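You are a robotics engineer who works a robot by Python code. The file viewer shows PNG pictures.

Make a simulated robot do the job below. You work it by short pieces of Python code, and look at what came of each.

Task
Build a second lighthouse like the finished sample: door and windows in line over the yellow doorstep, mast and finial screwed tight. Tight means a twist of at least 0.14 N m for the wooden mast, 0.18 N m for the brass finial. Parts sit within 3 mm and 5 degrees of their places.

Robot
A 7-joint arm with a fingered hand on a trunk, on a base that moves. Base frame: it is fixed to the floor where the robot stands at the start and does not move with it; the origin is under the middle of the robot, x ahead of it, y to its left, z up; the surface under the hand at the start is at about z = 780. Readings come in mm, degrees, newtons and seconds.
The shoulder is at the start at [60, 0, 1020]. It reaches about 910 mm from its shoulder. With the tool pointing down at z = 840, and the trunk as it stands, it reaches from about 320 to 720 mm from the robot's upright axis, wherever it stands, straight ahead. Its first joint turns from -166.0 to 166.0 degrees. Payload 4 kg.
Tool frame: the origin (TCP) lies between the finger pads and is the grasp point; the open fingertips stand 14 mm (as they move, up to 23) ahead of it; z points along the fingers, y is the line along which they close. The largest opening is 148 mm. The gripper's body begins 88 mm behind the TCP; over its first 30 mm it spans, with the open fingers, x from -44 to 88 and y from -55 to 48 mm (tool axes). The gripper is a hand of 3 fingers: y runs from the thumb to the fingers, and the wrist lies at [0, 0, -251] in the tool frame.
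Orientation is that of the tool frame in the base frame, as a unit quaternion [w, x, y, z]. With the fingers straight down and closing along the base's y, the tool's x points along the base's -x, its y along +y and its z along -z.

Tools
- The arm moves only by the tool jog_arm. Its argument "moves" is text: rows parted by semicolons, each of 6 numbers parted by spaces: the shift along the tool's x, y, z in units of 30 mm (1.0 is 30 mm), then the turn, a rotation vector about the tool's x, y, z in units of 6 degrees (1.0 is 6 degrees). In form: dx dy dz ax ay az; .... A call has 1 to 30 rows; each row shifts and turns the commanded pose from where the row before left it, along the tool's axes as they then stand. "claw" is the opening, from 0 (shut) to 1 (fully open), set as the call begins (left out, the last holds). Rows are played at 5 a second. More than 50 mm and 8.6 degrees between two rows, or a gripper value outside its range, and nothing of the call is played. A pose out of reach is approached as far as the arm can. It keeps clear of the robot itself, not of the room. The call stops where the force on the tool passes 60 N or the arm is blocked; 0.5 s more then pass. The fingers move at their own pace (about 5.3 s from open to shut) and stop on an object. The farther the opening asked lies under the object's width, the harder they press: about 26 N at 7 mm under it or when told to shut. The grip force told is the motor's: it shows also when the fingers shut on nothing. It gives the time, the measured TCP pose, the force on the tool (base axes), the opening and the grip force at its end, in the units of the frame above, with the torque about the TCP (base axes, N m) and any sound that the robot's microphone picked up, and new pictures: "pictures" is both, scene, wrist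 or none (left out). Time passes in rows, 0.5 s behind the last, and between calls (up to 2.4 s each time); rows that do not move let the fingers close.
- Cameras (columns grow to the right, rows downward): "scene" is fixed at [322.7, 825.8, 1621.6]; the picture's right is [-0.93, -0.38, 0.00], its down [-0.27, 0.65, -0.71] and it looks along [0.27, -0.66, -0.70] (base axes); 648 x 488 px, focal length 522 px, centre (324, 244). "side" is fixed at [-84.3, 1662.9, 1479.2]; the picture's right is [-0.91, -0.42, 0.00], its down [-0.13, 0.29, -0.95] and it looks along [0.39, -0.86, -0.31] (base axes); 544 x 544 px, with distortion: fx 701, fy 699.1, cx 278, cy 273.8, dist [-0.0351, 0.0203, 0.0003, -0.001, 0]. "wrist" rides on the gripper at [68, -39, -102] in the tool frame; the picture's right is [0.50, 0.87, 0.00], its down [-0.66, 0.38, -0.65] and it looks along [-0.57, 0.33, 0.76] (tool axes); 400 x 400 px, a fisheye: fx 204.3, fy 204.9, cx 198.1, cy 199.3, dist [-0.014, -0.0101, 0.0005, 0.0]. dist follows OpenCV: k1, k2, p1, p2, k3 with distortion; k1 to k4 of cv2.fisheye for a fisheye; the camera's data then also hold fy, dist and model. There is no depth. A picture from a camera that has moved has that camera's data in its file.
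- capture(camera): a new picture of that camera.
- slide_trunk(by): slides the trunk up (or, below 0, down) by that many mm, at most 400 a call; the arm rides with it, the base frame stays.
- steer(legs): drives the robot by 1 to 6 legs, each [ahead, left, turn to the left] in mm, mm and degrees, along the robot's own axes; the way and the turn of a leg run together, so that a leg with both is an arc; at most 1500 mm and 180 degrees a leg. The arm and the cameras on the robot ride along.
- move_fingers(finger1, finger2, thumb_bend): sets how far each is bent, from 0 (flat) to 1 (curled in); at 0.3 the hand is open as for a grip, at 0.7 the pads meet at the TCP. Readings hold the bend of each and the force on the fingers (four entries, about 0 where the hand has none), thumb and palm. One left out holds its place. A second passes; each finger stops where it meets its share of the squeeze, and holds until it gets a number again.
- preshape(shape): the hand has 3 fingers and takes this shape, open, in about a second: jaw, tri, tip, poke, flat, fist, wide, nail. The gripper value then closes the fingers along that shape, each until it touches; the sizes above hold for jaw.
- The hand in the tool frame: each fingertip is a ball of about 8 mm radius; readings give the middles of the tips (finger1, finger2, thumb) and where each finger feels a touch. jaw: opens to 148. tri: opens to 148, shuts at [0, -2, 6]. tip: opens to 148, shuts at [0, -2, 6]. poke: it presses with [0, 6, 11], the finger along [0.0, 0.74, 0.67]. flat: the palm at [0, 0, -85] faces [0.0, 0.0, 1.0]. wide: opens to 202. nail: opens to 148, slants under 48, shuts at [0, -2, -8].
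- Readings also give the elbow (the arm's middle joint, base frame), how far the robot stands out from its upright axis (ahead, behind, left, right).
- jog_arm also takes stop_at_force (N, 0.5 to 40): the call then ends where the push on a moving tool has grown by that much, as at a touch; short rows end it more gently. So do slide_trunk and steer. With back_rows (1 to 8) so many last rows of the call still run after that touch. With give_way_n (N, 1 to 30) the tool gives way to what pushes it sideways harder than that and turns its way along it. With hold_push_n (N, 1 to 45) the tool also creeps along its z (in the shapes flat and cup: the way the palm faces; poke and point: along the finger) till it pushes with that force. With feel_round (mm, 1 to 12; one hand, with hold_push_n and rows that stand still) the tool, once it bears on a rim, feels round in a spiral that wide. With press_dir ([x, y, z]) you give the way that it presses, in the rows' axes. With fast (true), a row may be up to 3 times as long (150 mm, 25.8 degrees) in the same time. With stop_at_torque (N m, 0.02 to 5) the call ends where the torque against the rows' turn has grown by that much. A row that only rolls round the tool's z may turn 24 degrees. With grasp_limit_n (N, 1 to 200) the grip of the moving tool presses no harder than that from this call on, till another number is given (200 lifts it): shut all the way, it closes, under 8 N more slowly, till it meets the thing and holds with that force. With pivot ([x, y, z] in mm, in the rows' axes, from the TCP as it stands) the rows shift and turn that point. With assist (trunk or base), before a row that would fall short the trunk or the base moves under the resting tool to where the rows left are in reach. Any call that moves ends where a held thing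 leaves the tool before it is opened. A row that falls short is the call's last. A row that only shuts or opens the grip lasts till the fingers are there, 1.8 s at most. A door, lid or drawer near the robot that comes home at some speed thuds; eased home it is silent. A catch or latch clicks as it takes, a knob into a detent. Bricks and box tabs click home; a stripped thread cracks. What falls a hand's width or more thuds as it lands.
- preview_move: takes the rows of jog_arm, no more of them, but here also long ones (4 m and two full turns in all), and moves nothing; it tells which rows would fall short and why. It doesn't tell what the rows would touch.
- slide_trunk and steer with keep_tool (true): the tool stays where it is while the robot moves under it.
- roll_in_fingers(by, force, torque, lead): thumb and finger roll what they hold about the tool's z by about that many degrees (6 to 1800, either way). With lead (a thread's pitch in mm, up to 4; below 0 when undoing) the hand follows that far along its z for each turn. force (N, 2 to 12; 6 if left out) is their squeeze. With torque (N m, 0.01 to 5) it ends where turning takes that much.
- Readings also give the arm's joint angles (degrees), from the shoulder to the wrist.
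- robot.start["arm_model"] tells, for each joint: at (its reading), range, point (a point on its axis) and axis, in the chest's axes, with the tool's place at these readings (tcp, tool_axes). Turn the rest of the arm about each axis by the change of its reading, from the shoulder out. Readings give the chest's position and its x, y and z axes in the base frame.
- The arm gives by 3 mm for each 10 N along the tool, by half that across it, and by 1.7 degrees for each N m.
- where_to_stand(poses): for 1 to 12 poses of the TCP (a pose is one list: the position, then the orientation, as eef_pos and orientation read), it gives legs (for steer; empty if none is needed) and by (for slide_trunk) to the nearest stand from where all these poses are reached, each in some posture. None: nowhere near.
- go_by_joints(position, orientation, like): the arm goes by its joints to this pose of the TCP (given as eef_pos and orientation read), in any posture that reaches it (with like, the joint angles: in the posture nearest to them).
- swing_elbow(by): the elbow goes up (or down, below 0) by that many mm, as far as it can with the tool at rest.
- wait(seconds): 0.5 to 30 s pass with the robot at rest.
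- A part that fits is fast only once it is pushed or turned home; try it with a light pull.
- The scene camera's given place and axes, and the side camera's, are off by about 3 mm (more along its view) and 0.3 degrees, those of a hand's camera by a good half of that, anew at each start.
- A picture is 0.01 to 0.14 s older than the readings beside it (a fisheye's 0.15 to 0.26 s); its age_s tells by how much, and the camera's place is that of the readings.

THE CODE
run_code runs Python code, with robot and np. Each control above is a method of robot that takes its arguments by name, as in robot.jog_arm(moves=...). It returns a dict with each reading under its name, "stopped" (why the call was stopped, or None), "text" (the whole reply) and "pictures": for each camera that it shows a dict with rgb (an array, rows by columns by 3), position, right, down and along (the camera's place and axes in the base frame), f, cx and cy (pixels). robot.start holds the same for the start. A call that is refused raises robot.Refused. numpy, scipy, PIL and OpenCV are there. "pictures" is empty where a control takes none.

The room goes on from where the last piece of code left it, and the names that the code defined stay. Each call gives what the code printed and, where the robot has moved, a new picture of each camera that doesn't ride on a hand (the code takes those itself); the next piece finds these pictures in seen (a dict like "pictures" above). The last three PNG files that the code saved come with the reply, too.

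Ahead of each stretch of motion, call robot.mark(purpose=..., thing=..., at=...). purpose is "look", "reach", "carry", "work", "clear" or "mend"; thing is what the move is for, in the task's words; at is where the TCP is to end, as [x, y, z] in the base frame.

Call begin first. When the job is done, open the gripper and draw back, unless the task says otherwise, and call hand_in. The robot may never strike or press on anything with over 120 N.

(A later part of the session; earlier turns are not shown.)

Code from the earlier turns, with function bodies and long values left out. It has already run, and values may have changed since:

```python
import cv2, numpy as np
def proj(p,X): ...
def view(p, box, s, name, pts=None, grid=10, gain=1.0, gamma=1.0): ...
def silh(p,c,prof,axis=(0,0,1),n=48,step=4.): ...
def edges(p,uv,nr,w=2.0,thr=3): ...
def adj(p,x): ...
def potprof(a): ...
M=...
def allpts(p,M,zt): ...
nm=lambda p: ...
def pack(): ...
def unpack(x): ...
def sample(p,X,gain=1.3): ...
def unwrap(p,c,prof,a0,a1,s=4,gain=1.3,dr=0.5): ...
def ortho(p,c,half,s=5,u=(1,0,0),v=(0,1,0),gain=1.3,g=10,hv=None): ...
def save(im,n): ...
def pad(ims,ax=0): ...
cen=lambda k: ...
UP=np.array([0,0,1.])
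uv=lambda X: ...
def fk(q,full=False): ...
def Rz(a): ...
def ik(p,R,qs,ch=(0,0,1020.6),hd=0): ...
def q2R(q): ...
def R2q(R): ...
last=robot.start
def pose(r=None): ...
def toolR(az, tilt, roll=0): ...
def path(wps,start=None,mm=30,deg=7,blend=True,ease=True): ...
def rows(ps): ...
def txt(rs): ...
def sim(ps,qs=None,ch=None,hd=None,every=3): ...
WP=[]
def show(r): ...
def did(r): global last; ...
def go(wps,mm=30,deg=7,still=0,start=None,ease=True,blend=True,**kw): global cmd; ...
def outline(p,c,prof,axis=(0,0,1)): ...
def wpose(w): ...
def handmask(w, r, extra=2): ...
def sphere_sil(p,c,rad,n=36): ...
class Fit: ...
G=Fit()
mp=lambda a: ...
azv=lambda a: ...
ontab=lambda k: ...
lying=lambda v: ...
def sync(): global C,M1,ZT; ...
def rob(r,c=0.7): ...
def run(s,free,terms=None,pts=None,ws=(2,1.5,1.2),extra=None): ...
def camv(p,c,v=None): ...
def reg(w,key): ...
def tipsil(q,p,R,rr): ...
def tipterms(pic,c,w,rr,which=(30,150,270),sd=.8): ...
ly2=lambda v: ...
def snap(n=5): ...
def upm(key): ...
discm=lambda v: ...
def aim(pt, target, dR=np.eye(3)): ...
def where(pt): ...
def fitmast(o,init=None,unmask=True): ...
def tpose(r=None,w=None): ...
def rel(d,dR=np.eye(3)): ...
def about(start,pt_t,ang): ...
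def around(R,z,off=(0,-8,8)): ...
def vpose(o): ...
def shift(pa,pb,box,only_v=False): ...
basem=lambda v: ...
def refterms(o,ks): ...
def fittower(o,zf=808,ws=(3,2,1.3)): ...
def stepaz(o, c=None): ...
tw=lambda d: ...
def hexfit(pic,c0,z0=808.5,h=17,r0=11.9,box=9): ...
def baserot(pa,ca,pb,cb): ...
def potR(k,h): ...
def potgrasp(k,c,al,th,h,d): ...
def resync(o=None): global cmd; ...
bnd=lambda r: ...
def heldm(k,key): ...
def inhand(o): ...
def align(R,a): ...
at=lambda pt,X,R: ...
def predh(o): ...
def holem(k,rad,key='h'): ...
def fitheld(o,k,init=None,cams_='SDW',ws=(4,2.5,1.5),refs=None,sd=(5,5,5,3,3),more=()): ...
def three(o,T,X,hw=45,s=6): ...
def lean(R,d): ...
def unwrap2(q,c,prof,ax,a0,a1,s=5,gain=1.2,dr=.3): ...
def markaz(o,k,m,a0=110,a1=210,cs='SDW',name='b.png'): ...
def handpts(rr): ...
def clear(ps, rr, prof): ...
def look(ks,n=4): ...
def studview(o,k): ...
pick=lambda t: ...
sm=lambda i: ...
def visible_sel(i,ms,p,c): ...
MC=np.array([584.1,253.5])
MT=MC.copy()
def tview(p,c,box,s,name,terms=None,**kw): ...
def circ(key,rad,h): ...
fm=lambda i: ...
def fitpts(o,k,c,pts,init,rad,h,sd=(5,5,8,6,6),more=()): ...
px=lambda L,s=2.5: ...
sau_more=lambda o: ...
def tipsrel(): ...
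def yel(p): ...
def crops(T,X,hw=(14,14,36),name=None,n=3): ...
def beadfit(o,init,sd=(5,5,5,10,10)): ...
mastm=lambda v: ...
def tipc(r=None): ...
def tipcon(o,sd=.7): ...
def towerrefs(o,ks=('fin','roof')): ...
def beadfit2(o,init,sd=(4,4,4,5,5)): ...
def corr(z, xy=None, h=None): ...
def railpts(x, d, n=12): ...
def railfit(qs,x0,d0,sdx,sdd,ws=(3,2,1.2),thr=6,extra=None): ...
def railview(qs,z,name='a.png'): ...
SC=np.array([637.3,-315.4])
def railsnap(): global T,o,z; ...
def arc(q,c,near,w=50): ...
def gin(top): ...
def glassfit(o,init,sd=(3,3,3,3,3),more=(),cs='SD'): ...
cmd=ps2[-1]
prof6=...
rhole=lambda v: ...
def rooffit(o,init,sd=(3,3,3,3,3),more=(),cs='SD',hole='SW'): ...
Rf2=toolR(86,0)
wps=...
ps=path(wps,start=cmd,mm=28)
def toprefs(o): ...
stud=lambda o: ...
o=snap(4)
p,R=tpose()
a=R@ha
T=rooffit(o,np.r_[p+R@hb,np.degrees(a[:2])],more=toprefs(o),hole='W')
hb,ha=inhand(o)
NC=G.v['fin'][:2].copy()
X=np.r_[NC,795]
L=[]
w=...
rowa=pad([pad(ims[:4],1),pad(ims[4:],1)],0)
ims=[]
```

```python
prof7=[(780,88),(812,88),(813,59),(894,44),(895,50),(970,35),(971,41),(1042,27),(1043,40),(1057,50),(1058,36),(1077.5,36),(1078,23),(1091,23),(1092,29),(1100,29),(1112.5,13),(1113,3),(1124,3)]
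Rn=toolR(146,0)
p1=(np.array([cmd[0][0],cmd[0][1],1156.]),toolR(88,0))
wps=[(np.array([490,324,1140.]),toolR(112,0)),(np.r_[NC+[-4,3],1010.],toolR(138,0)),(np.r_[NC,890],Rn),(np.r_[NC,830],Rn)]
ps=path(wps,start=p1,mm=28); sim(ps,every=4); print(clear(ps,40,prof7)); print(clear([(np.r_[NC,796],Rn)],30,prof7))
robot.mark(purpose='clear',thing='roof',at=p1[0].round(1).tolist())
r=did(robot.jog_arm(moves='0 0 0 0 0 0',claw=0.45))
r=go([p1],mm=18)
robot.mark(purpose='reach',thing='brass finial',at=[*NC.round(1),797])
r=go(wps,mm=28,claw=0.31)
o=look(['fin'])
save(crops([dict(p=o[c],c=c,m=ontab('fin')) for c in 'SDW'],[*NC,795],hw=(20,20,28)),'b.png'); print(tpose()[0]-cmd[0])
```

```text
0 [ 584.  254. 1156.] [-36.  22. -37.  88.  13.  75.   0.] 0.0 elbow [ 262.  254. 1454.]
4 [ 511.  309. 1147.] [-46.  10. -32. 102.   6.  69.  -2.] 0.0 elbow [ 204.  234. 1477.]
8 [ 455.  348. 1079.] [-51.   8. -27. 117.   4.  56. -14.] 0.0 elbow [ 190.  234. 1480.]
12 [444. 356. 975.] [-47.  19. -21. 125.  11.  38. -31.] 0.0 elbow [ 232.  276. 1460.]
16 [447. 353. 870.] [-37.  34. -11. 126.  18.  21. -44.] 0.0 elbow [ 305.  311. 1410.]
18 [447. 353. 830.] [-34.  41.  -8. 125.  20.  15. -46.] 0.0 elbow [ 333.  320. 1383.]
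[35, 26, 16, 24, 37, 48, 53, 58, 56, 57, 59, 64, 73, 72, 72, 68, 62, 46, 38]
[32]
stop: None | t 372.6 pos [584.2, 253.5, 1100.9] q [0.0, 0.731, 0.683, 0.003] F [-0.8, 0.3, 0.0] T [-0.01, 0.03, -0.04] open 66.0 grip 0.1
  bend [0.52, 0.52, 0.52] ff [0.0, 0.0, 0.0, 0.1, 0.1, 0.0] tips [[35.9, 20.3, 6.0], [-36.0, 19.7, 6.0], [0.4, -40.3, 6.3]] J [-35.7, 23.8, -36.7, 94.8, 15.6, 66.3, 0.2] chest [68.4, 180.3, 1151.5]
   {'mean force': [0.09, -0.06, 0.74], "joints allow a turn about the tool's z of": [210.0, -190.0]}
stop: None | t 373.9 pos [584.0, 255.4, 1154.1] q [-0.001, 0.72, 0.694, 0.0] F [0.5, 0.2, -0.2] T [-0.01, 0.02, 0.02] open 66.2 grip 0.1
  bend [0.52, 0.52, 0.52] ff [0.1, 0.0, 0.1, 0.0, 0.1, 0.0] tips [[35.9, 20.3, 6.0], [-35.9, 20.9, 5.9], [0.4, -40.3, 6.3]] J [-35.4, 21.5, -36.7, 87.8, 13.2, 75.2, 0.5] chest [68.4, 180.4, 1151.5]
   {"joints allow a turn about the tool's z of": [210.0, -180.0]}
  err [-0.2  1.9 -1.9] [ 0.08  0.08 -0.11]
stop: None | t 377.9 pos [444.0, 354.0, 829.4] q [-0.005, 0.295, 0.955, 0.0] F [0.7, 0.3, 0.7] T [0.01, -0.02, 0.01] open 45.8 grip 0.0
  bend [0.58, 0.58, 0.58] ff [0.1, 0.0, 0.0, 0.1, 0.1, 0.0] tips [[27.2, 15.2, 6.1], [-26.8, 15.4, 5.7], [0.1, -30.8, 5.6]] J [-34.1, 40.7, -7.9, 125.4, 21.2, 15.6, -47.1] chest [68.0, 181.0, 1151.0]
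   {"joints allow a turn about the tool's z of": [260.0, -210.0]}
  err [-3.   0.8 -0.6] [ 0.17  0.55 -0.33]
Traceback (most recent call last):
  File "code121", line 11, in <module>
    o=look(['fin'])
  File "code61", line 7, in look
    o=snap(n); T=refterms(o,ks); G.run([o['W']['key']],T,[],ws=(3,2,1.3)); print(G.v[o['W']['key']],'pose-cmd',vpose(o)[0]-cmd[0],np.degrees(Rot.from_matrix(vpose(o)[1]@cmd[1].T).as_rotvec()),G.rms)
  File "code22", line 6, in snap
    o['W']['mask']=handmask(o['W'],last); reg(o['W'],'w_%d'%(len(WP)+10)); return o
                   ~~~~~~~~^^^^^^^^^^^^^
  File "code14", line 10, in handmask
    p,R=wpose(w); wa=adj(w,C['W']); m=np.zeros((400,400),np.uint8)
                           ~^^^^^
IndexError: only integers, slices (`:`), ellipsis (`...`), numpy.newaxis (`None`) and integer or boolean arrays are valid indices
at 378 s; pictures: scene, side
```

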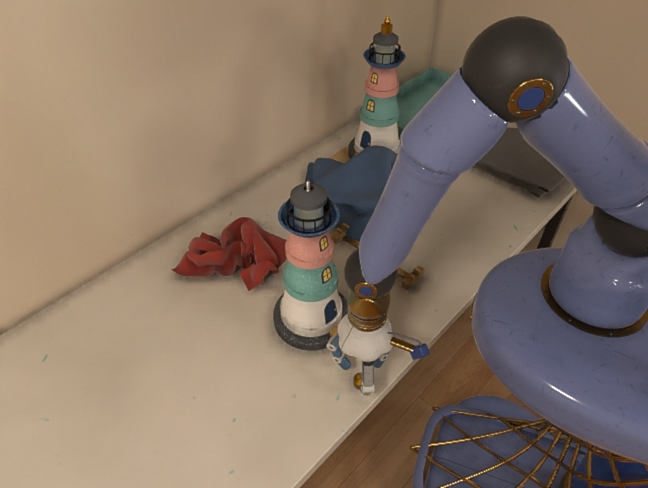

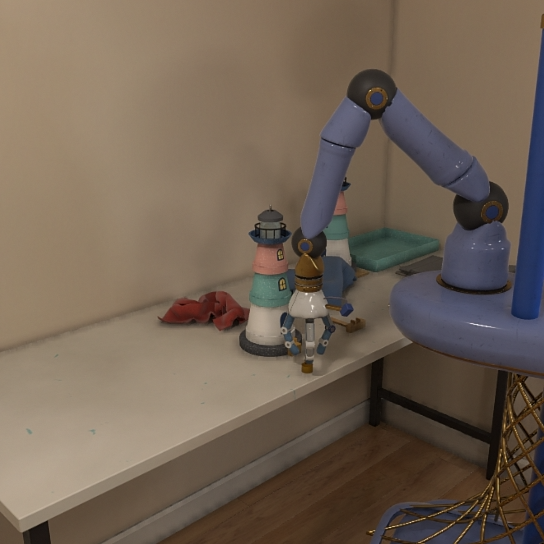

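```python
C={k:G.v[k].copy() for k in 'SDW'}; WP.pop()
import types
used={}
for n,f in list(globals().items()):
    if isinstance(f,types.FunctionType) and f.__globals__ is globals():
        for g_ in f.__code__.co_names:
            if g_ in globals() and not callable(globals()[g_]) and not isinstance(globals()[g_],types.ModuleType): used.setdefault(g_,[]).append(n)
print({k:v[:4] for k,v in used.items()})
o=look(['fin'])
a=crops([dict(p=o[c],c=c,m=ontab('fin')) for c in 'SDW'],[*NC,795],hw=(20,20,28)); print(tpose()[0]-cmd[0])
q=camv(o['W'],'W'); u=proj(q,[*NC,795])[0].round().astype(int)
save(pad([a,view(q,(u[0]-28,u[1]-28,u[0]+28,u[1]+28),10,None,None,grid=0,gain=1.3)],0),'b.png')
```

```text
{'robot': ['avgcap', 'show', 'go', 'tpose'], 'T': ['proj', 'ray', 'surf', 'silh'], 'N': ['uv'], 'V': ['uv'], 'S': ['nm'], 'D': ['nm'], 'AM': ['fk'], 'q0': ['fk'], 'zt': ['pack'], 'CC': ['pack'], 'keys': ['pack', 'unpack', 'sync'], 'M': ['pack', 'unpack', 'res', 'sync'], 'free': ['pack'], 'cams': ['res'], 'E': ['res', 'run'], 'obs': ['res'], 'x00': ['res'], 'A0': ['cen'], 'ZT': ['cen', 'sync'], 'QR': ['ik'], 'x': ['ik', 'run', 'shift', 'hexfit'], 'last': ['pose', 'sim', 'did', 'snap'], 'UP': ['toolR', 'ly2', 'potgrasp', 'align'], 'LOG': ['did'], 'cmd': ['go', 'aim', 'rel', 'resync'], 'WP': ['snap', 'pick', 'crops'], 'camRt': ['wpose'], 'camT': ['wpose'], 'C': ['handmask', 'sync'], 'G': ['sync', 'tview', 'camv', 'reg'], 'v': ['sync', 'tview', 'run', 'camv'], 'M1': ['sync'], 'pr': ['run', 'fitmast'], 'fer_t': ['fitmast'], 'ax_t': ['fitmast'], 'MC': ['around', 'clear'], 'ONT': ['fittower', 'fitheld'], 'roll': ['baserot'], 'ha': ['predh', 'tipsrel'], 'hb': ['predh', 'tipsrel'], 'STEP': ['markaz'], 'hr': ['sau_more'], 'hz': ['sau_more'], 'MT': ['mastm', 'corr', 'railsnap', 'toprefs'],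 'o': ['railsnap'], 'rz': ['railsnap'], 'z': ['railsnap']}
[-0.23  0.06  0.23  0.01  0.03  0.01] pose-cmd [-1.67  0.34  0.18] [ 0.03  0.57 -0.04] [('W', 50, 0.36)]
[-2.88  0.64 -0.53]
at 378 s; pictures: a.png, b.png
```

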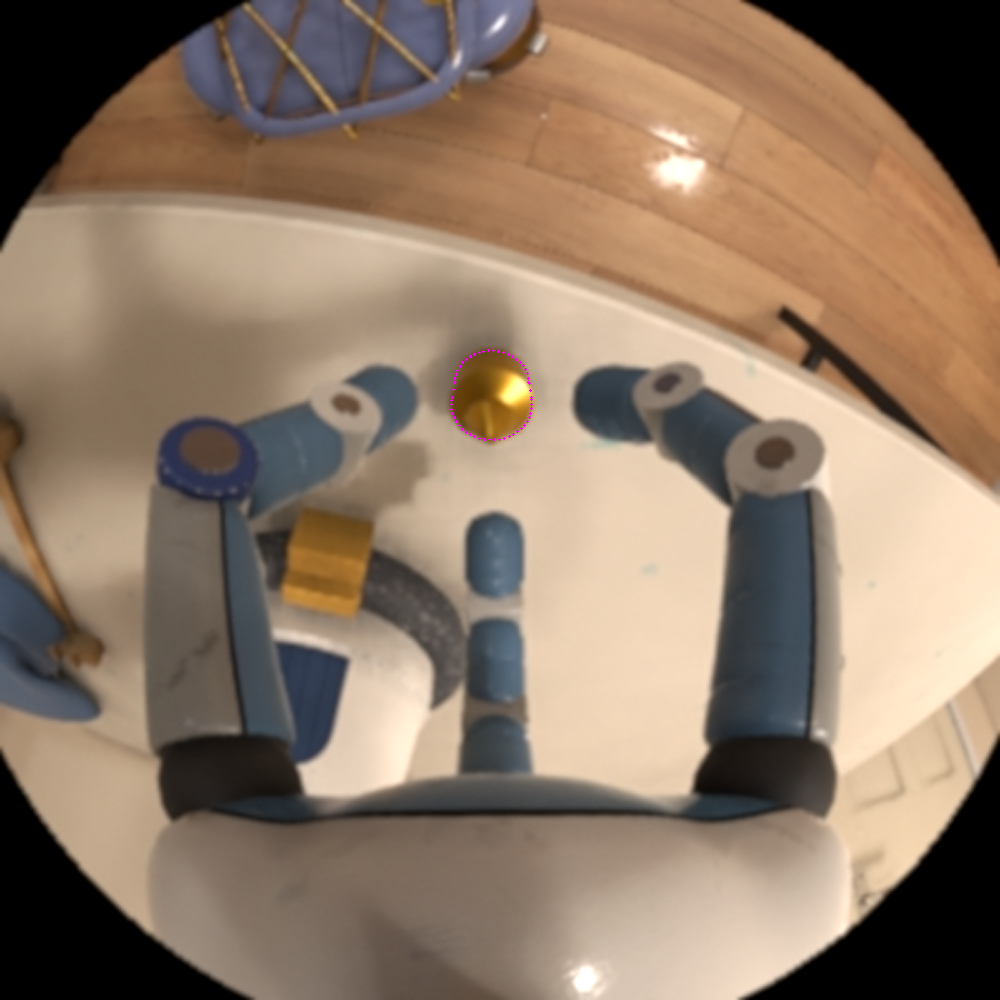

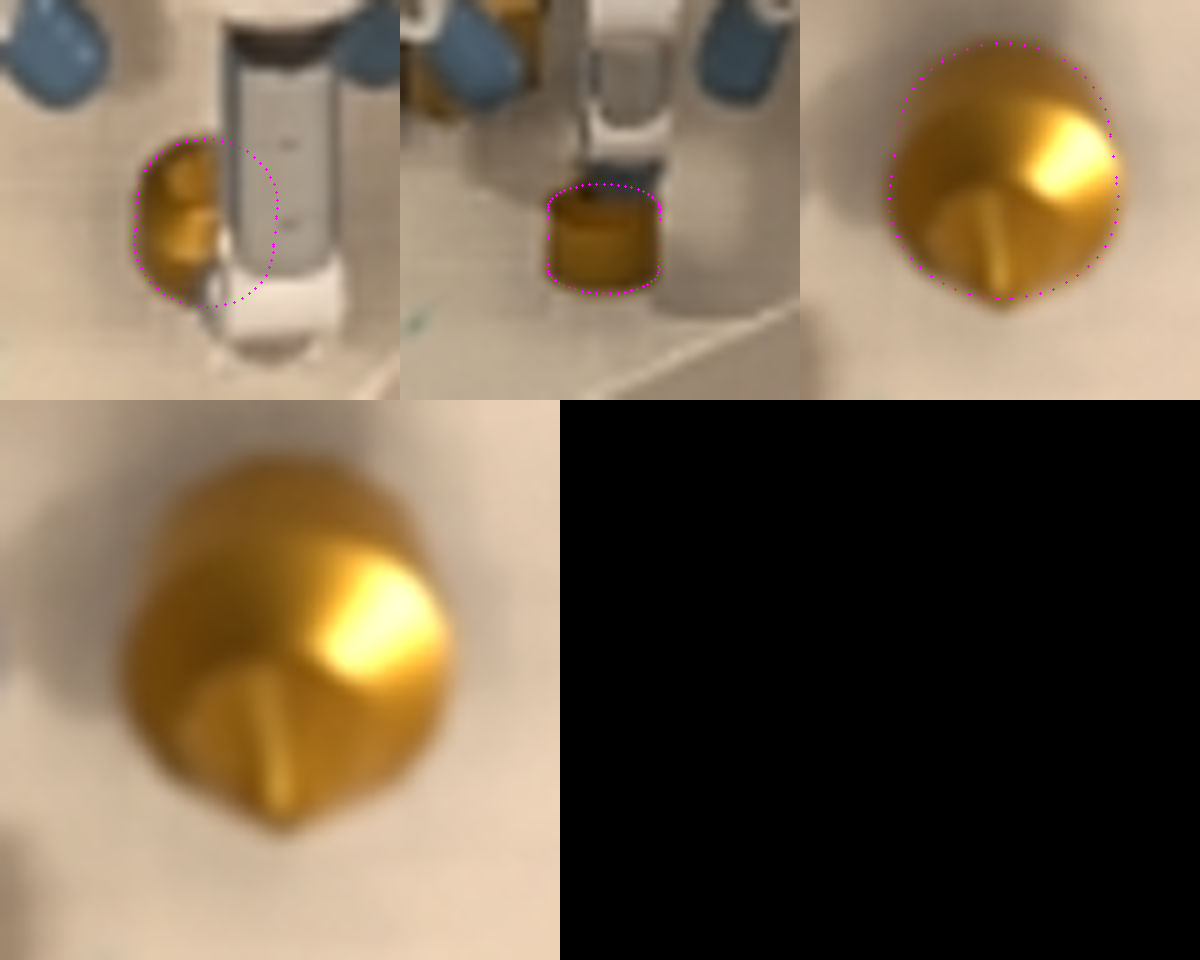

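```python
M['fin']=([*NC,12.3,16,7,26,37.5],lambda v:[(v[0],0),(v[0],v[1]),(4.5,v[1]+4.5),(v[2],v[3]),(1.0,v[4])])
G.par('fin',[*NC,12.3,16,7,26,37],[1.5,1.5,1,1,1,1.5,1.5])
T=[dict(p=w[c],c=c,m=ontab('fin')) for w,c in ((WP[-2],'S'),(WP[-2],'D'),(WP[-3],'S'),(WP[-3],'D'),(o,'W'))]
G.run(['fin',o['W']['key']],T,[],ws=(2,1.5,1.2)); print(G.v['fin'],G.rms,vpose(o)[0]-cmd[0])
a=crops([T[0],T[1],T[4]],[*NC,798],hw=(16,14,28))
NC=G.v['fin'][:2].copy(); resync(o)
r=go([(np.r_[NC,816],Rn),(np.r_[NC,798.2],Rn)],mm=11)
o=look(['fin']); print(tpose()[0],vpose(o)[0])
save(pad([a,crops([dict(p=o[c],c=c,m=ontab('fin')) for c in 'SDW'],[*NC,798],hw=(16,14,36))],0),'b.png')
```

```text
[446.88 353.52  12.41  15.79   6.86  25.38  35.49] [('S', 40, 0.09), ('D', 34, 0.28), ('S', 40, 0.1), ('D', 34, 0.29), ('W', 56, 0.27)] [-1.59  0.6   0.59]
stop: None | t 379.2 pos [447.7, 354.1, 798.8] q [0.001, 0.295, 0.956, -0.001] F [-0.4, -0.2, -0.4] T [0.0, 0.0, 0.0] open 45.8 grip 0.0
  bend [0.58, 0.58, 0.58] ff [0.0, 0.0, 0.1, 0.1, 0.1, 0.0] tips [[27.2, 15.2, 6.1], [-26.8, 15.4, 5.7], [0.1, -30.8, 5.6]] J [-32.6, 45.8, -5.9, 123.9, 21.7, 11.2, -47.4] chest [67.9, 181.0, 1151.0]
   {"joints allow a turn about the tool's z of": [260.0, -210.0]}
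  err [0.8 0.6 0.6] [-0.14 -0.08 -0.3 ]
[-0.33  0.68  0.41  0.07  0.03  0.  ] pose-cmd [-0.32  0.49  1.46] [-0.29 -0.07 -0.06] [('W', 53, 0.45)]
[446.29 354.14 798.92] [446.56 354.01 799.66]
at 379 s; pictures: scene, side, a.png, b.png
```

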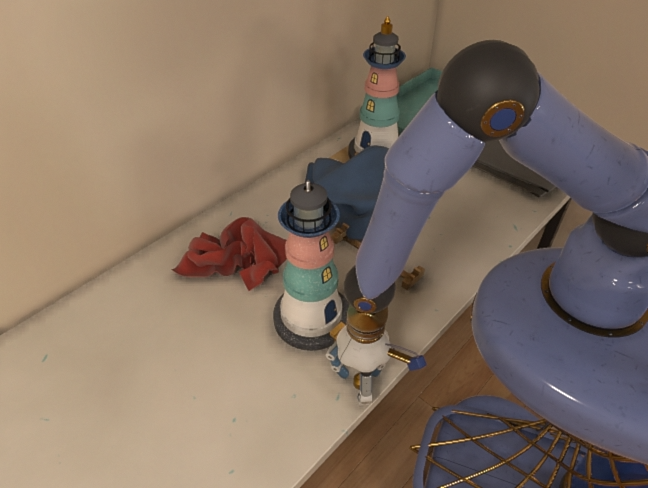

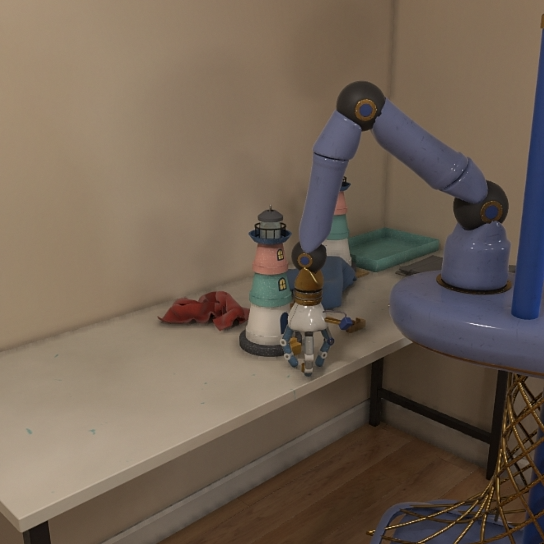

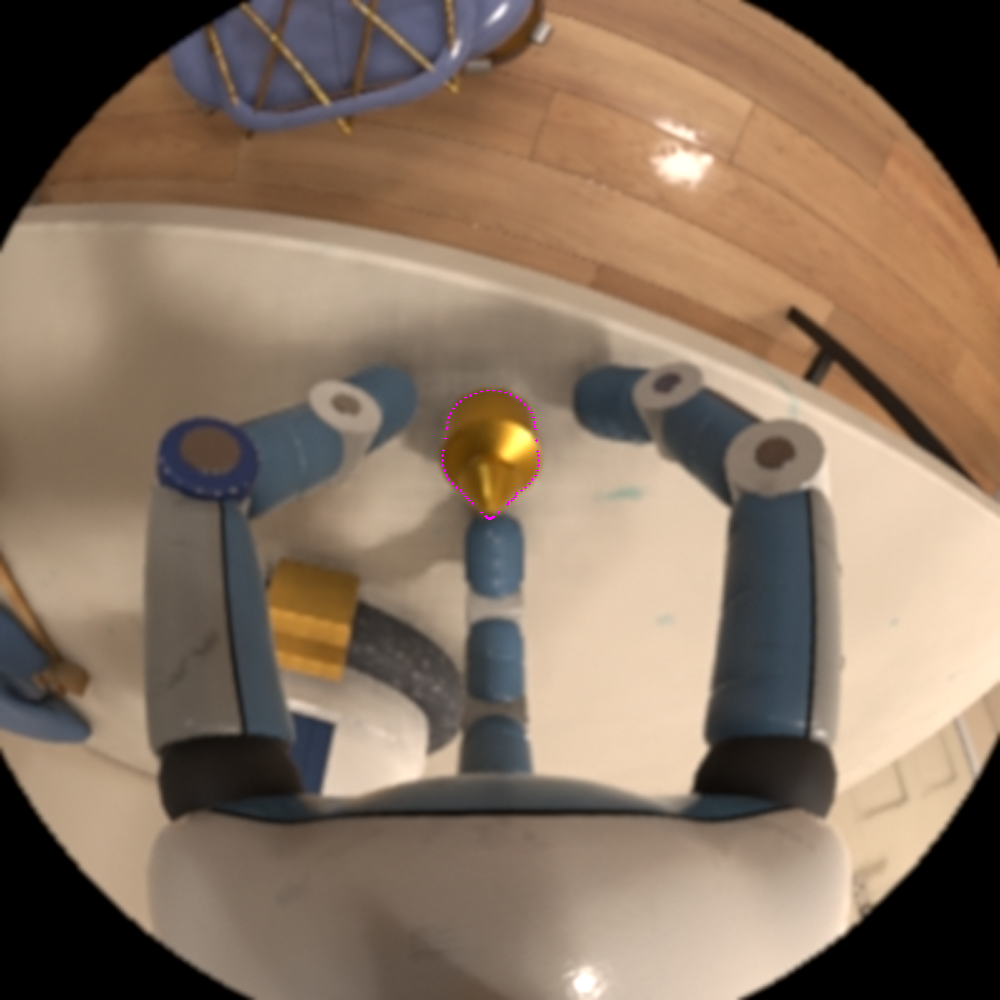

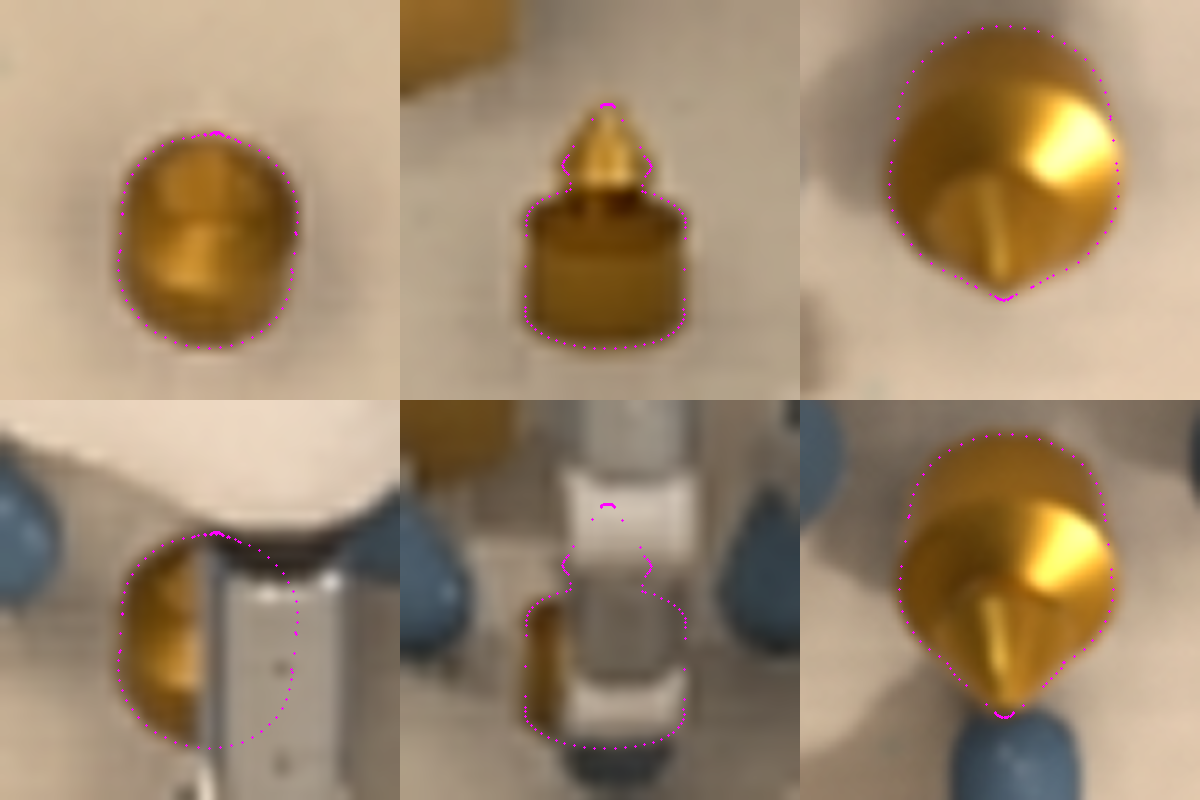

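```python
r=go([rel([0,0,-1.5])],still=6,claw=0,grasp_limit_n=8)
def finfit(o,init,sd=(3,3,3,4,4),more=(),cs='SD',tip=True):
    G.par('h',init,list(sd))
    T=[dict(p=o[c],c=c,m=heldm('fin','h'),sel=brass(o[c])) for c in cs]+[dict(p=o['W'],c='W',m=heldm('fin','h'),nomask=1,sel=nofing(o))]+list(more)
    for t in T[:len(cs)]: t['sel']=nofing(o,t['c'])
    G.run(['h',o['W']['key']],T,[],ws=(3,2,1.5,1.2),extra=tipcon(o,.7) if tip else None); print(G.v['h'],G.sd['h'],G.v[o['W']['key']],G.rms); return T
brass=lambda p:None
def nofing(o,c='W'):
    # drop outline points that lie behind or right beside a fingertip
    q=camv(o[c],c); p,R=vpose(o); S_=[]
    for t in o['r']['fingertips']:
        t=np.array(t); e=np.r_[t[:2]/np.linalg.norm(t[:2]),0]
        for s in (0,6,12,18,24):
            Xw=p+R@(t+s*(.7*e-.7*UP)); dist=np.linalg.norm(Xw-q['position'])
            if (Xw-p)[:2]@(q['position']-p)[:2]>-.2*np.linalg.norm((Xw-p)[:2])*np.linalg.norm((q['position']-p)[:2]): S_.append((proj(q,Xw)[0],8.5*q['f']/dist+1.2))
    return lambda ids,u,nr:np.all([np.linalg.norm(u-c_,axis=1)>r_ for c_,r_ in S_],0)
o=snap(4); T=finfit(o,np.r_[NC,782,0,0],cs=''); hb,ha=inhand(o); tipsrel(); save(crops(T+[dict(p=o[c],c=c,m=heldm('fin','h')) for c in 'SD'],[*NC,798],hw=(20,16,40)),'b.png')
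```

```text
stop: None | t 380.8 pos [447.0, 353.9, 796.6] q [0.001, 0.295, 0.956, -0.001] F [1.1, -0.3, -0.2] T [0.0, -0.02, -0.02] open 20.6 grip 5.3
  bend [0.65, 0.64, 0.65] ff [3.9, 4.4, 0.0, 0.0, 5.0, 0.1] tips [[15.9, 8.4, 6.1], [-17.0, 9.7, 6.0], [0.0, -17.1, 5.3]] J [-32.4, 46.1, -5.7, 123.8, 21.7, 10.9, -47.5] chest [68.0, 180.9, 1151.0]
   {'mean force': [0.15, 0.22, 0.37], 'touch': [[11.2, 5.0, 6.0], [-11.6, 5.5, 6.1], [0.2, -11.8, 6.8]], "joints allow a turn about the tool's z of": [260.0, -210.0]}
  err [ 0.1  0.4 -0.1] [-0.14 -0.08 -0.3 ]
[445.86 353.59 780.85   1.79  -1.23] [0.69 0.64 0.81 1.58 1.12] [-0.    0.04 -0.01  0.01  0.    0.  ] [('W', 40, 0.36)]
in hand: base [ 0.56  0.54 16.78] axis [-0.04 -0.   -1.  ] axis at palm [ -3.55   0.31 -85.  ]
tip radial, height 17.6 10.0
tip radial, height 19.4 11.5
tip radial, height 17.6 11.5
at 381 s; pictures: scene, side, b.png
```

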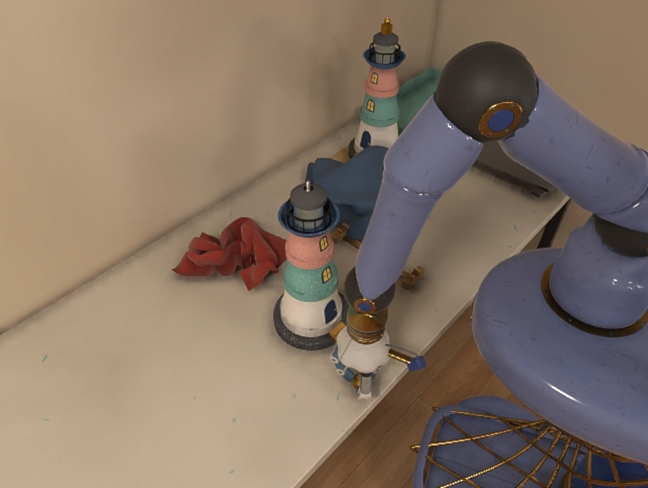

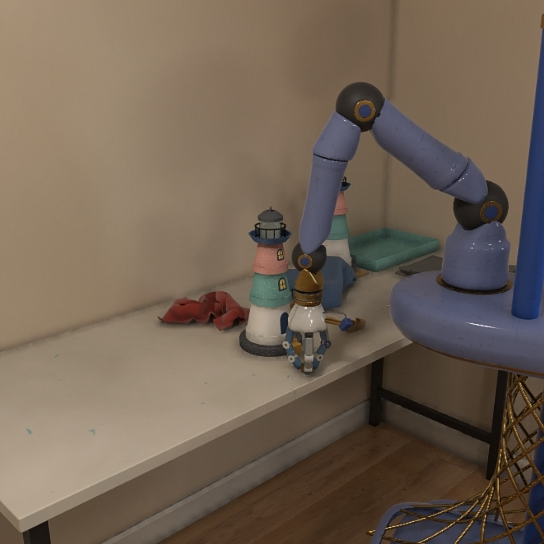

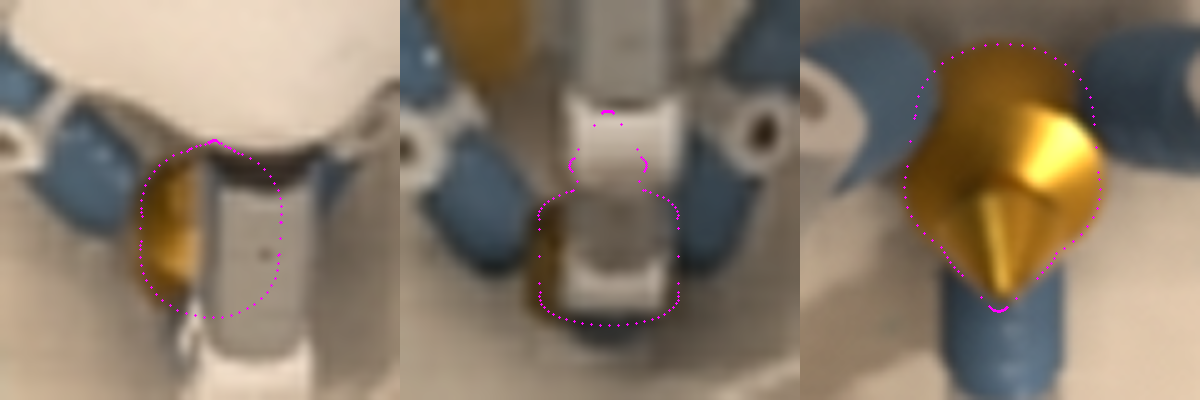

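```python
Rn2=toolR(206,0); hb=np.array([0.2,0.5,16.5])
robot.mark(purpose='carry',thing='brass finial onto the mast stud',at=at(hb,[*MT,1118],Rn2)[0].round(1).tolist())
wps=[rel([-2,2,70]),(np.r_[NC+[0,0],1060.],toolR(172,0)),(np.array([520,300,1172.]),toolR(196,0)),at(hb,[MT[0]-6,MT[1]+4,1146],Rn2),at(hb,[*MT,1131],Rn2)]
ps=path(wps,start=cmd,mm=26); sim(ps,every=5); print(len(ps),clear(ps,20,prof7))
r=go(wps,mm=26)
G.par('rf',np.r_[583.7,253.5,1087.4,0,0],[1,1,1,.3,.3])
def toprefs2(o): return [dict(p=o['W'],c='W',m=heldm('saucer','sau'),sel=arc(o['W'],MT,1,90))]+[dict(p=o['W'],c='W',m=heldm('roof','rf'),sel=arc(o['W'],MT,1,100))]
T=[dict(p=WP[-k][c],c=c,m=heldm('roof','rf')) for c in 'SD' for k in (1,2)]+[dict(p=WP[-k][c],c=c,m=heldm('saucer','sau')) for c in 'SD' for k in (1,2)]; G.run(['rf','sau'],T,[],ws=(1.5,1)); print(G.v['rf'],G.v['sau'],G.rms)
o=snap(5); p,R=tpose(); a=R@ha
T=finfit(o,np.r_[p+R@hb,np.degrees(a[:2])],more=toprefs2(o)); hb,ha=inhand(o); tipsrel()
save(crops(T+stud(o),[*MT,1135],hw=(24,20,50)),'b.png'); tview(o['W'],'W',(100,70,300,270),5,'a.png',T+stud(o));
```

```text
0 [447. 354. 797.] [-33.  46.  -6. 124.  22.  11. -48.] 0.0 elbow [ 354.  326. 1358.]
5 [445. 355. 911.] [-40.  28. -14. 127.  14.  27. -46.] 0.0 elbow [ 276.  297. 1433.]
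10 [ 446.  354. 1037.] [-41.  11. -15. 121.   4.  48. -54.] 0.0 elbow [ 206.  240. 1475.]
15 [ 486.  325. 1150.] [-37.   6. -17. 105.   2.  69. -77.] 0.0 elbow [ 190.  216. 1482.]
20 [ 581.  256. 1159.] [ -23.   19.  -19.   88.    6.   75. -112.] 0.0 elbow [ 260.  228. 1459.]
21 [ 584.  253. 1148.] [ -23.   19.  -19.   88.    7.   73. -112.] 0.0 elbow [ 265.  229. 1457.]
22 [37, 43, 54, 70, 77, 79, 78, 78, 81, 85, 89, 95, 95, 93, 89, 81, 74, 63, 43, 30, 22, 14]
stop: None | t 385.4 pos [584.2, 252.4, 1147.9] q [0.002, -0.228, 0.974, 0.0] F [-0.3, 0.1, -0.7] T [-0.04, -0.02, -0.01] open 21.2 grip 8.6
  bend [0.65, 0.64, 0.65] ff [6.5, 6.7, 0.0, 0.0, 7.1, 0.0] tips [[14.7, 10.2, 5.3], [-16.2, 10.4, 5.2], [0.0, -17.1, 5.3]] J [-24.9, 19.3, -22.4, 89.3, 7.7, 72.7, -113.7] chest [68.8, 182.2, 1151.4]
   {'touch': [[10.1, 5.9, 5.0], [-12.1, 6.3, 5.9], [0.1, -11.8, 5.4]], "joints allow a turn about the tool's z of": [330.0, -60.0]}
  err [-0.3 -0.7  0.4] [ 0.05 -0.22  0.35]
[ 583.2   253.57 1087.13    0.06    0.  ] [ 584.17  253.36 1042.62   -0.14    0.01] [('S', 50, 0.26), ('S', 50, 0.25), ('D', 41, 0.18), ('D', 41, 0.18), ('S', 45, 0.21), ('S', 45, 0.21), ('D', 50, 0.3), ('D', 50, 0.3)]
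[ 583.63  253.35 1131.45    0.38    1.4 ] [0.35 0.39 0.33 0.95 1.22] [-0.3  -0.38 -0.18 -0.06  0.03  0.  ] [('S', 26, 0.46), ('D', 15, 0.46), ('W', 38, 0.57), ('W', 23, 0.21), ('W', 25, 0.31)]
in hand: base [ 0.29  0.86 16.78] axis [-0.02  0.02 -1.  ] axis at palm [ -1.86   2.4  -85.  ]
tip radial, height 17.3 11.3
tip radial, height 18.7 12.1
tip radial, height 18.1 11.2
at 385 s; pictures: scene, side, b.png, a.png
```

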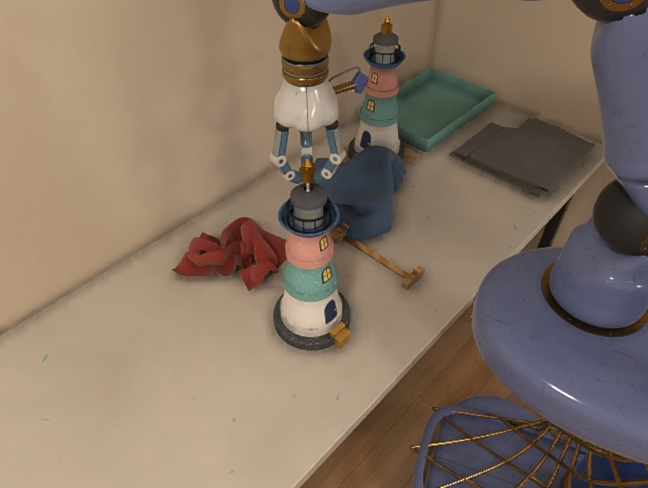

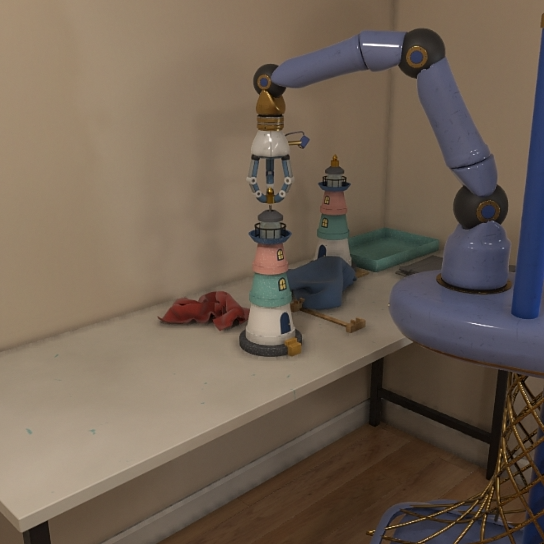

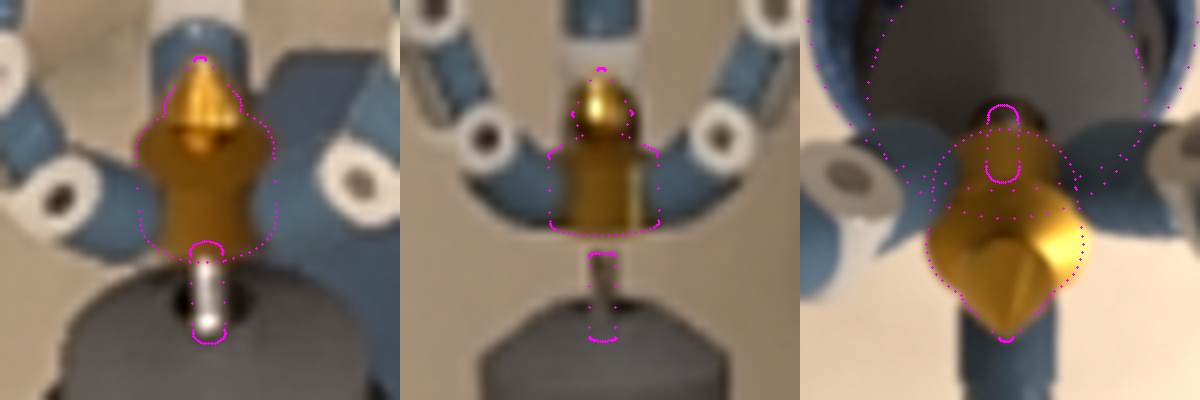

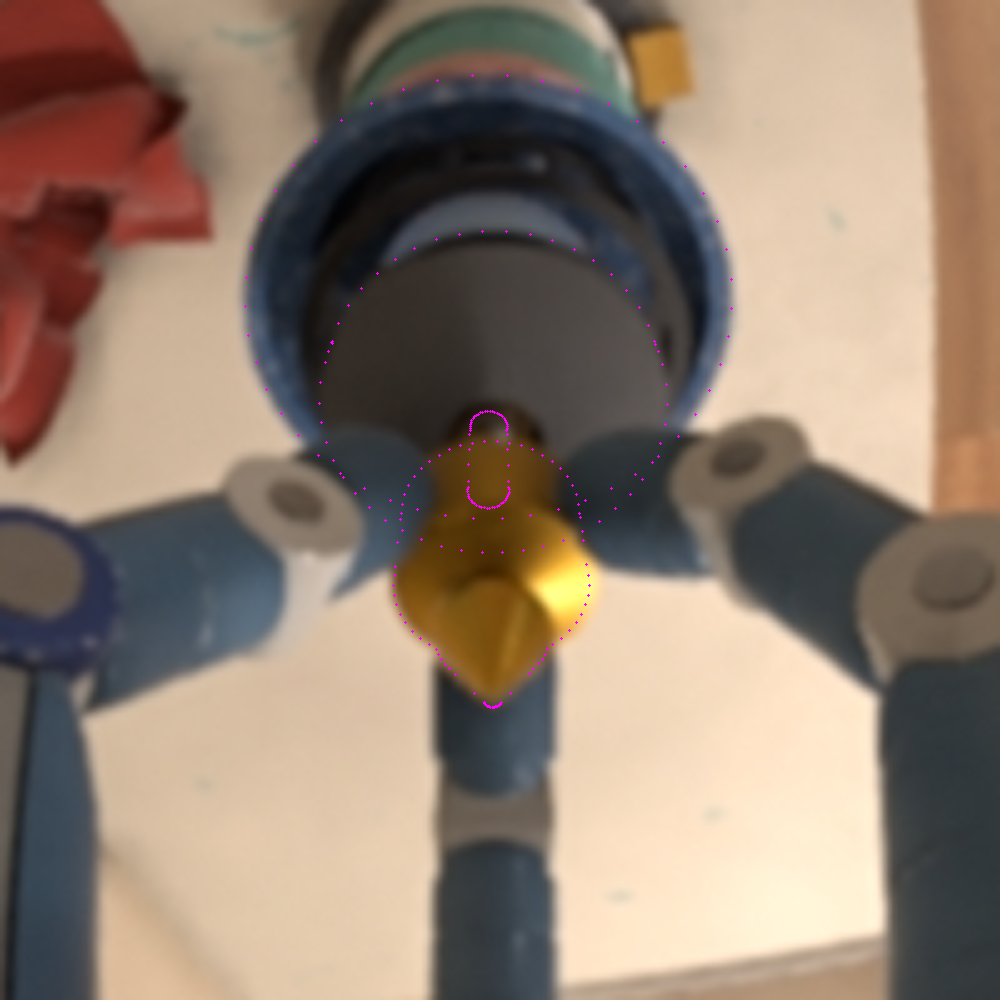

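```python
h0=G.v['h'].copy()
r=go([rel([0.4,0.1,-4]),rel([0.4,0.1,-19])],mm=2.2,ease=False,blend=False,stop_at_force=3)
def finsnap(cs='SD',n=4):
    global o,T,hb,ha
    o=snap(n); p,R=tpose(); a=R@ha
    T=finfit(o,np.r_[p+R@hb,np.degrees(a[:2])*.5],more=toprefs2(o),cs=cs); hb,ha=inhand(o); tipsrel()
    save(crops(T+stud(o),[*MT,1128],hw=(24,20,50)),'b.png')
finsnap()
```

```text
stop: stopped in row 9: the force on the tool changed by as much as was asked; the commanded pose now lies on the row's line, as far along as the tool got | t 387.7 pos [584.0, 252.9, 1131.4] q [0.003, -0.228, 0.974, -0.001] F [0.0, -2.3, -1.3] T [-0.03, -0.02, 0.04] open 22.1 grip 7.7
  bend [0.65, 0.64, 0.64] ff [6.0, 6.7, 0.0, 0.0, 8.7, 0.0] tips [[14.7, 10.2, 5.3], [-16.2, 10.4, 5.2], [0.2, -17.4, 4.9]] J [-24.8, 19.8, -22.0, 91.3, 7.8, 70.0, -113.7] chest [68.8, 181.7, 1151.3]
   {'touch': [[10.9, 6.3, 4.8], [-12.1, 6.0, 4.5], [0.6, -11.7, 4.6]], "joints allow a turn about the tool's z of": [330.0, -60.0], 'stopped in row 9': "the force on the tool changed by as much as was asked; the commanded pose now lies on the row's line, as far along as the tool got"}
[ 583.88  253.2  1115.94    0.42    3.19] [0.36 0.35 0.34 0.93 1.18] [-1.48 -0.39  0.13 -0.03  0.18  0.05] [('S', 28, 0.46), ('D', 15, 0.64), ('W', 33, 0.49), ('W', 23, 0.4), ('W', 23, 0.53)]
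in hand: base [ 0.45  0.45 17.41] axis [-0.04  0.04 -1.  ] axis at palm [ -3.48   4.46 -85.  ]
tip radial, height 17.4 11.9
tip radial, height 18.7 13.2
tip radial, height 18.3 11.8
at 388 s; pictures: scene, side, b.png
```

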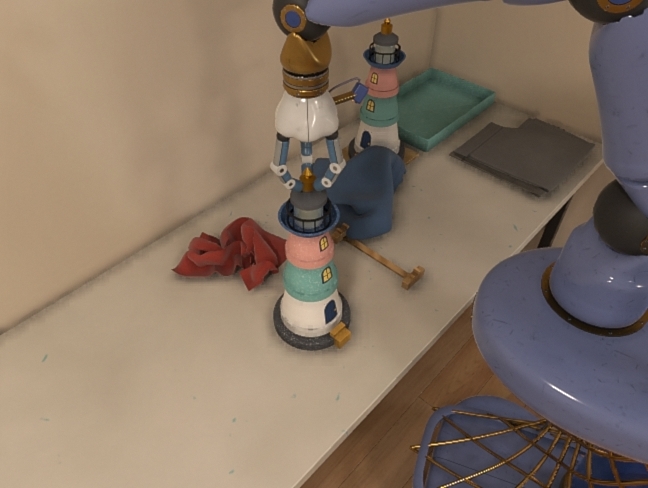

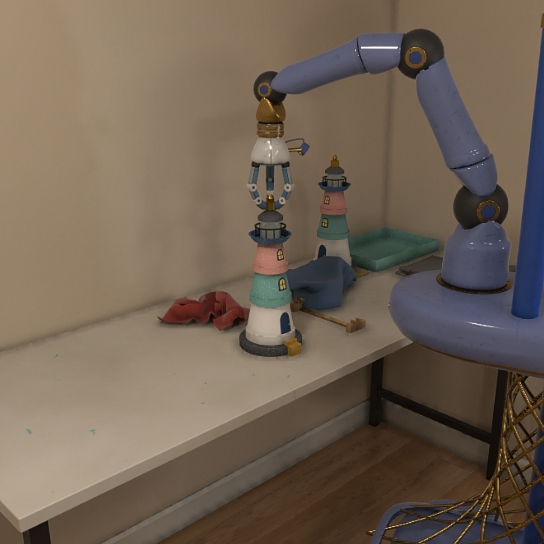

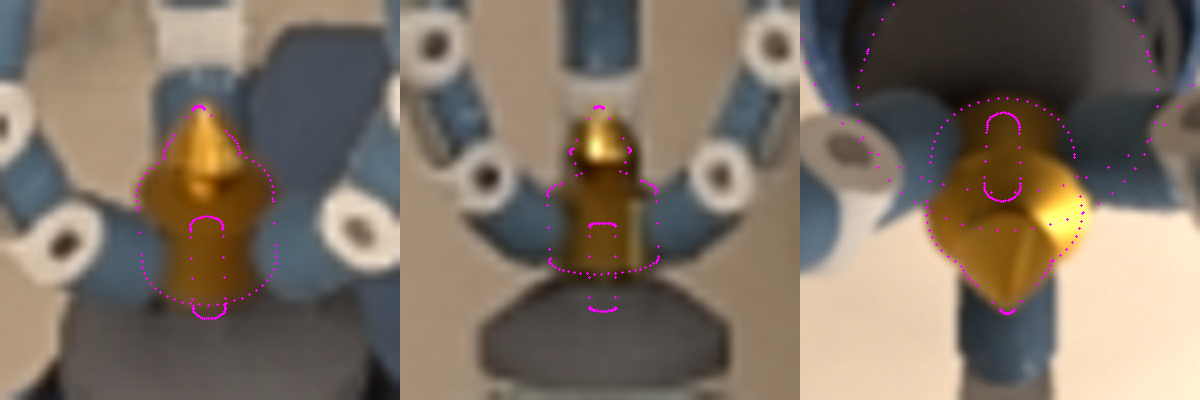

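```python
robot.mark(purpose='work',thing='screw the brass finial tight',at=[584,253.3,1129])
o_before=WP[-2]
def turn(deg,step=15,pivot=None,still=3,shift=None,**kw):
    global cmd
    n=int(np.ceil(abs(deg)/step)); w=np.ones(n+1); w[0]=w[-1]=.5; rs=[tw(deg*x/w.sum()) for x in w]+[np.zeros(6)]*still
    if shift is not None: rs[0]=rs[0]+np.r_[cmd[1].T@np.array(shift,float)/30,0,0,0]
    if pivot is not None: kw['pivot']=[float(x) for x in pivot]
    r=did(robot.jog_arm(moves=txt(rs),**kw)); resync(); print('  xaz %.1f'%np.degrees(np.arctan2(cmd[1][1,0],cmd[1][0,0])),cmd[0]); return r
r=turn(120,15,shift=[0,-.4,0],hold_push_n=3,stop_at_torque=0.12)
finsnap()
```

```text
stop: None | t 390.4 pos [582.4, 254.0, 1130.5] q [0.001, 0.732, 0.682, 0.002] F [-1.0, 0.2, 1.5] T [-0.02, 0.06, 0.01] open 22.6 grip 8.3
  bend [0.65, 0.64, 0.64] ff [6.3, 7.5, 0.0, 0.0, 8.0, 0.1] tips [[14.7, 10.2, 5.3], [-16.2, 10.4, 5.2], [0.2, -17.4, 4.9]] J [-37.8, 22.7, -39.6, 91.4, 15.2, 71.1, 0.6] chest [68.6, 182.0, 1151.4]
   {'mean force': [-0.71, -0.69, 2.19], 'touch': [[11.4, 6.0, 5.1], [-11.9, 6.0, 5.2], [0.2, -9.9, 5.1]], "joints allow a turn about the tool's z of": [210.0, -180.0]}
  xaz 86.1 [ 582.77  253.98 1131.39]
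[ 584.06  252.78 1115.34   -0.76    0.41] [0.36 0.43 0.56 0.87 1.01] [ 0.1  -0.65  0.45 -0.05 -0.    0.01] [('S', 25, 0.47), ('D', 16, 0.54), ('W', 38, 0.62), ('W', 23, 0.39), ('W', 25, 0.52)]
in hand: base [-0.36  1.44 16.98] axis [ 0.01 -0.01 -1.  ] axis at palm [  0.35   0.14 -85.  ]
tip radial, height 17.4 11.7
tip radial, height 18.3 11.6
tip radial, height 18.7 12.3
at 390 s; pictures: scene, side, b.png
```

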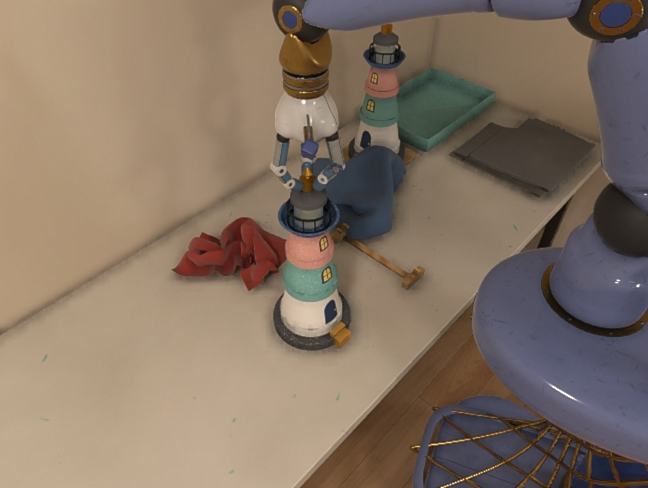

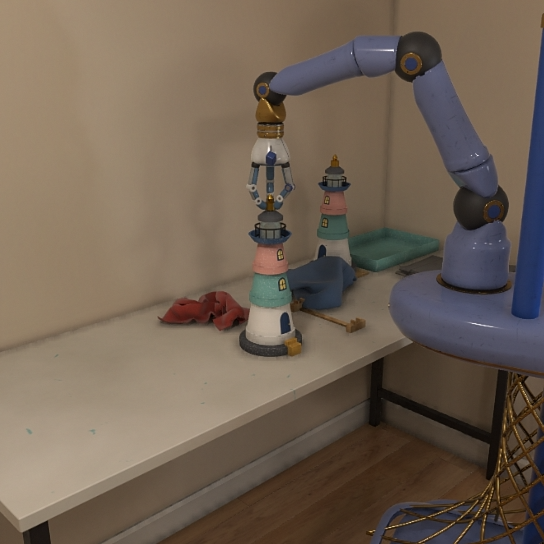

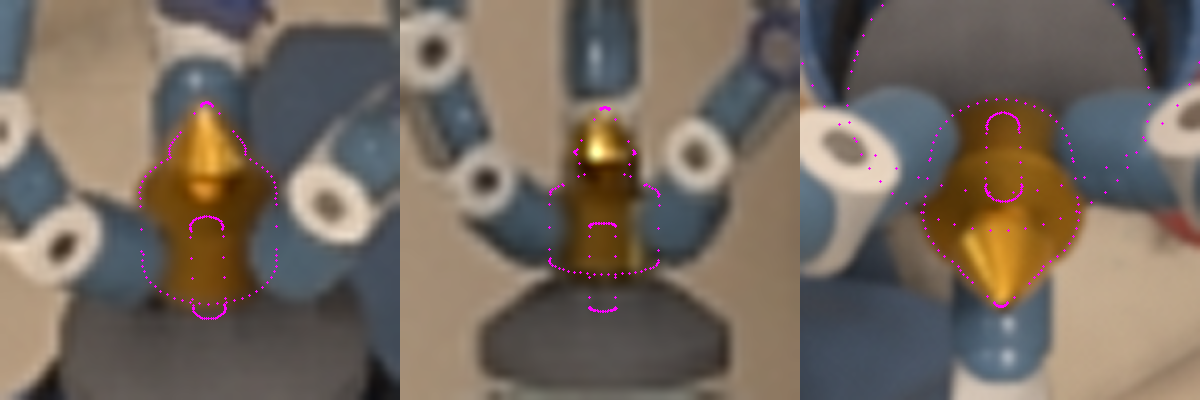

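```python
r=turn(190,16,pivot=[-.2,.6,0],hold_push_n=3,stop_at_torque=0.12)
finsnap()
def towerchk(o):
    G.par('b3',G.v['b2'][:2],5) if 'b3' not in G.v else None
    print('base rot',baserot(o_before['S'],MC,o['S'],MC),'marks',[markaz(o,k,([*MC,zz],M[k][1](G.v[k][2:]),(0,0,1)),cs='SD',name='c.png') for k,zz in (('white',801),('teal',894.3),('pink',971))])
towerchk(WP[-9]); towerchk(o)
```

```text
stop: None | t 393.9 pos [584.9, 253.4, 1130.3] q [0.0, -0.618, 0.787, -0.001] F [-0.2, -0.9, 3.0] T [0.0, 0.02, 0.02] open 22.7 grip 8.0
  bend [0.65, 0.64, 0.64] ff [7.1, 7.8, 0.1, 0.0, 7.8, 0.0] tips [[14.7, 10.2, 5.3], [-16.2, 10.4, 5.2], [0.2, -17.4, 4.9]] J [-56.9, 39.4, -76.0, 90.9, 38.7, 80.5, 172.2] chest [68.4, 181.9, 1151.4]
   {'mean force': [-0.51, -1.5, 2.13], 'touch': [[10.9, 5.6, 4.4], [-11.2, 7.0, 4.7], [0.3, -11.0, 4.8]], "joints allow a turn about the tool's z of": [20.0, -360.0]}
  xaz -103.7 [ 584.84  253.91 1130.66]
[ 584.2   253.17 1115.09   -1.43    2.49] [0.32 0.36 0.41 0.85 1.06] [ 0.18 -0.49  0.02 -0.04 -0.    0.01] [('S', 22, 0.41), ('D', 14, 0.4), ('W', 36, 0.53), ('W', 23, 0.22), ('W', 22, 0.44)]
in hand: base [ 0.94  0.89 16.17] axis [-0.04  0.03 -1.  ] axis at palm [ -2.91   4.07 -85.  ]
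tip radial, height 16.8 10.6
tip radial, height 19.1 11.9
tip radial, height 18.6 10.7
base rot 0.0 marks [[(159.0, 32.4), (159.1, 32.6)], [(159.5, 24.2), (159.9, 25.0)], [(160.2, 20.8), (159.6, 19.2)]]
base rot 0.0 marks [[(158.9, 32.2), (159.1, 32.6)], [(159.5, 24.2), (159.8, 25.2)], [(160.1, 21.0), (159.3, 19.4)]]
at 394 s; pictures: scene, side, b.png, c.png
```

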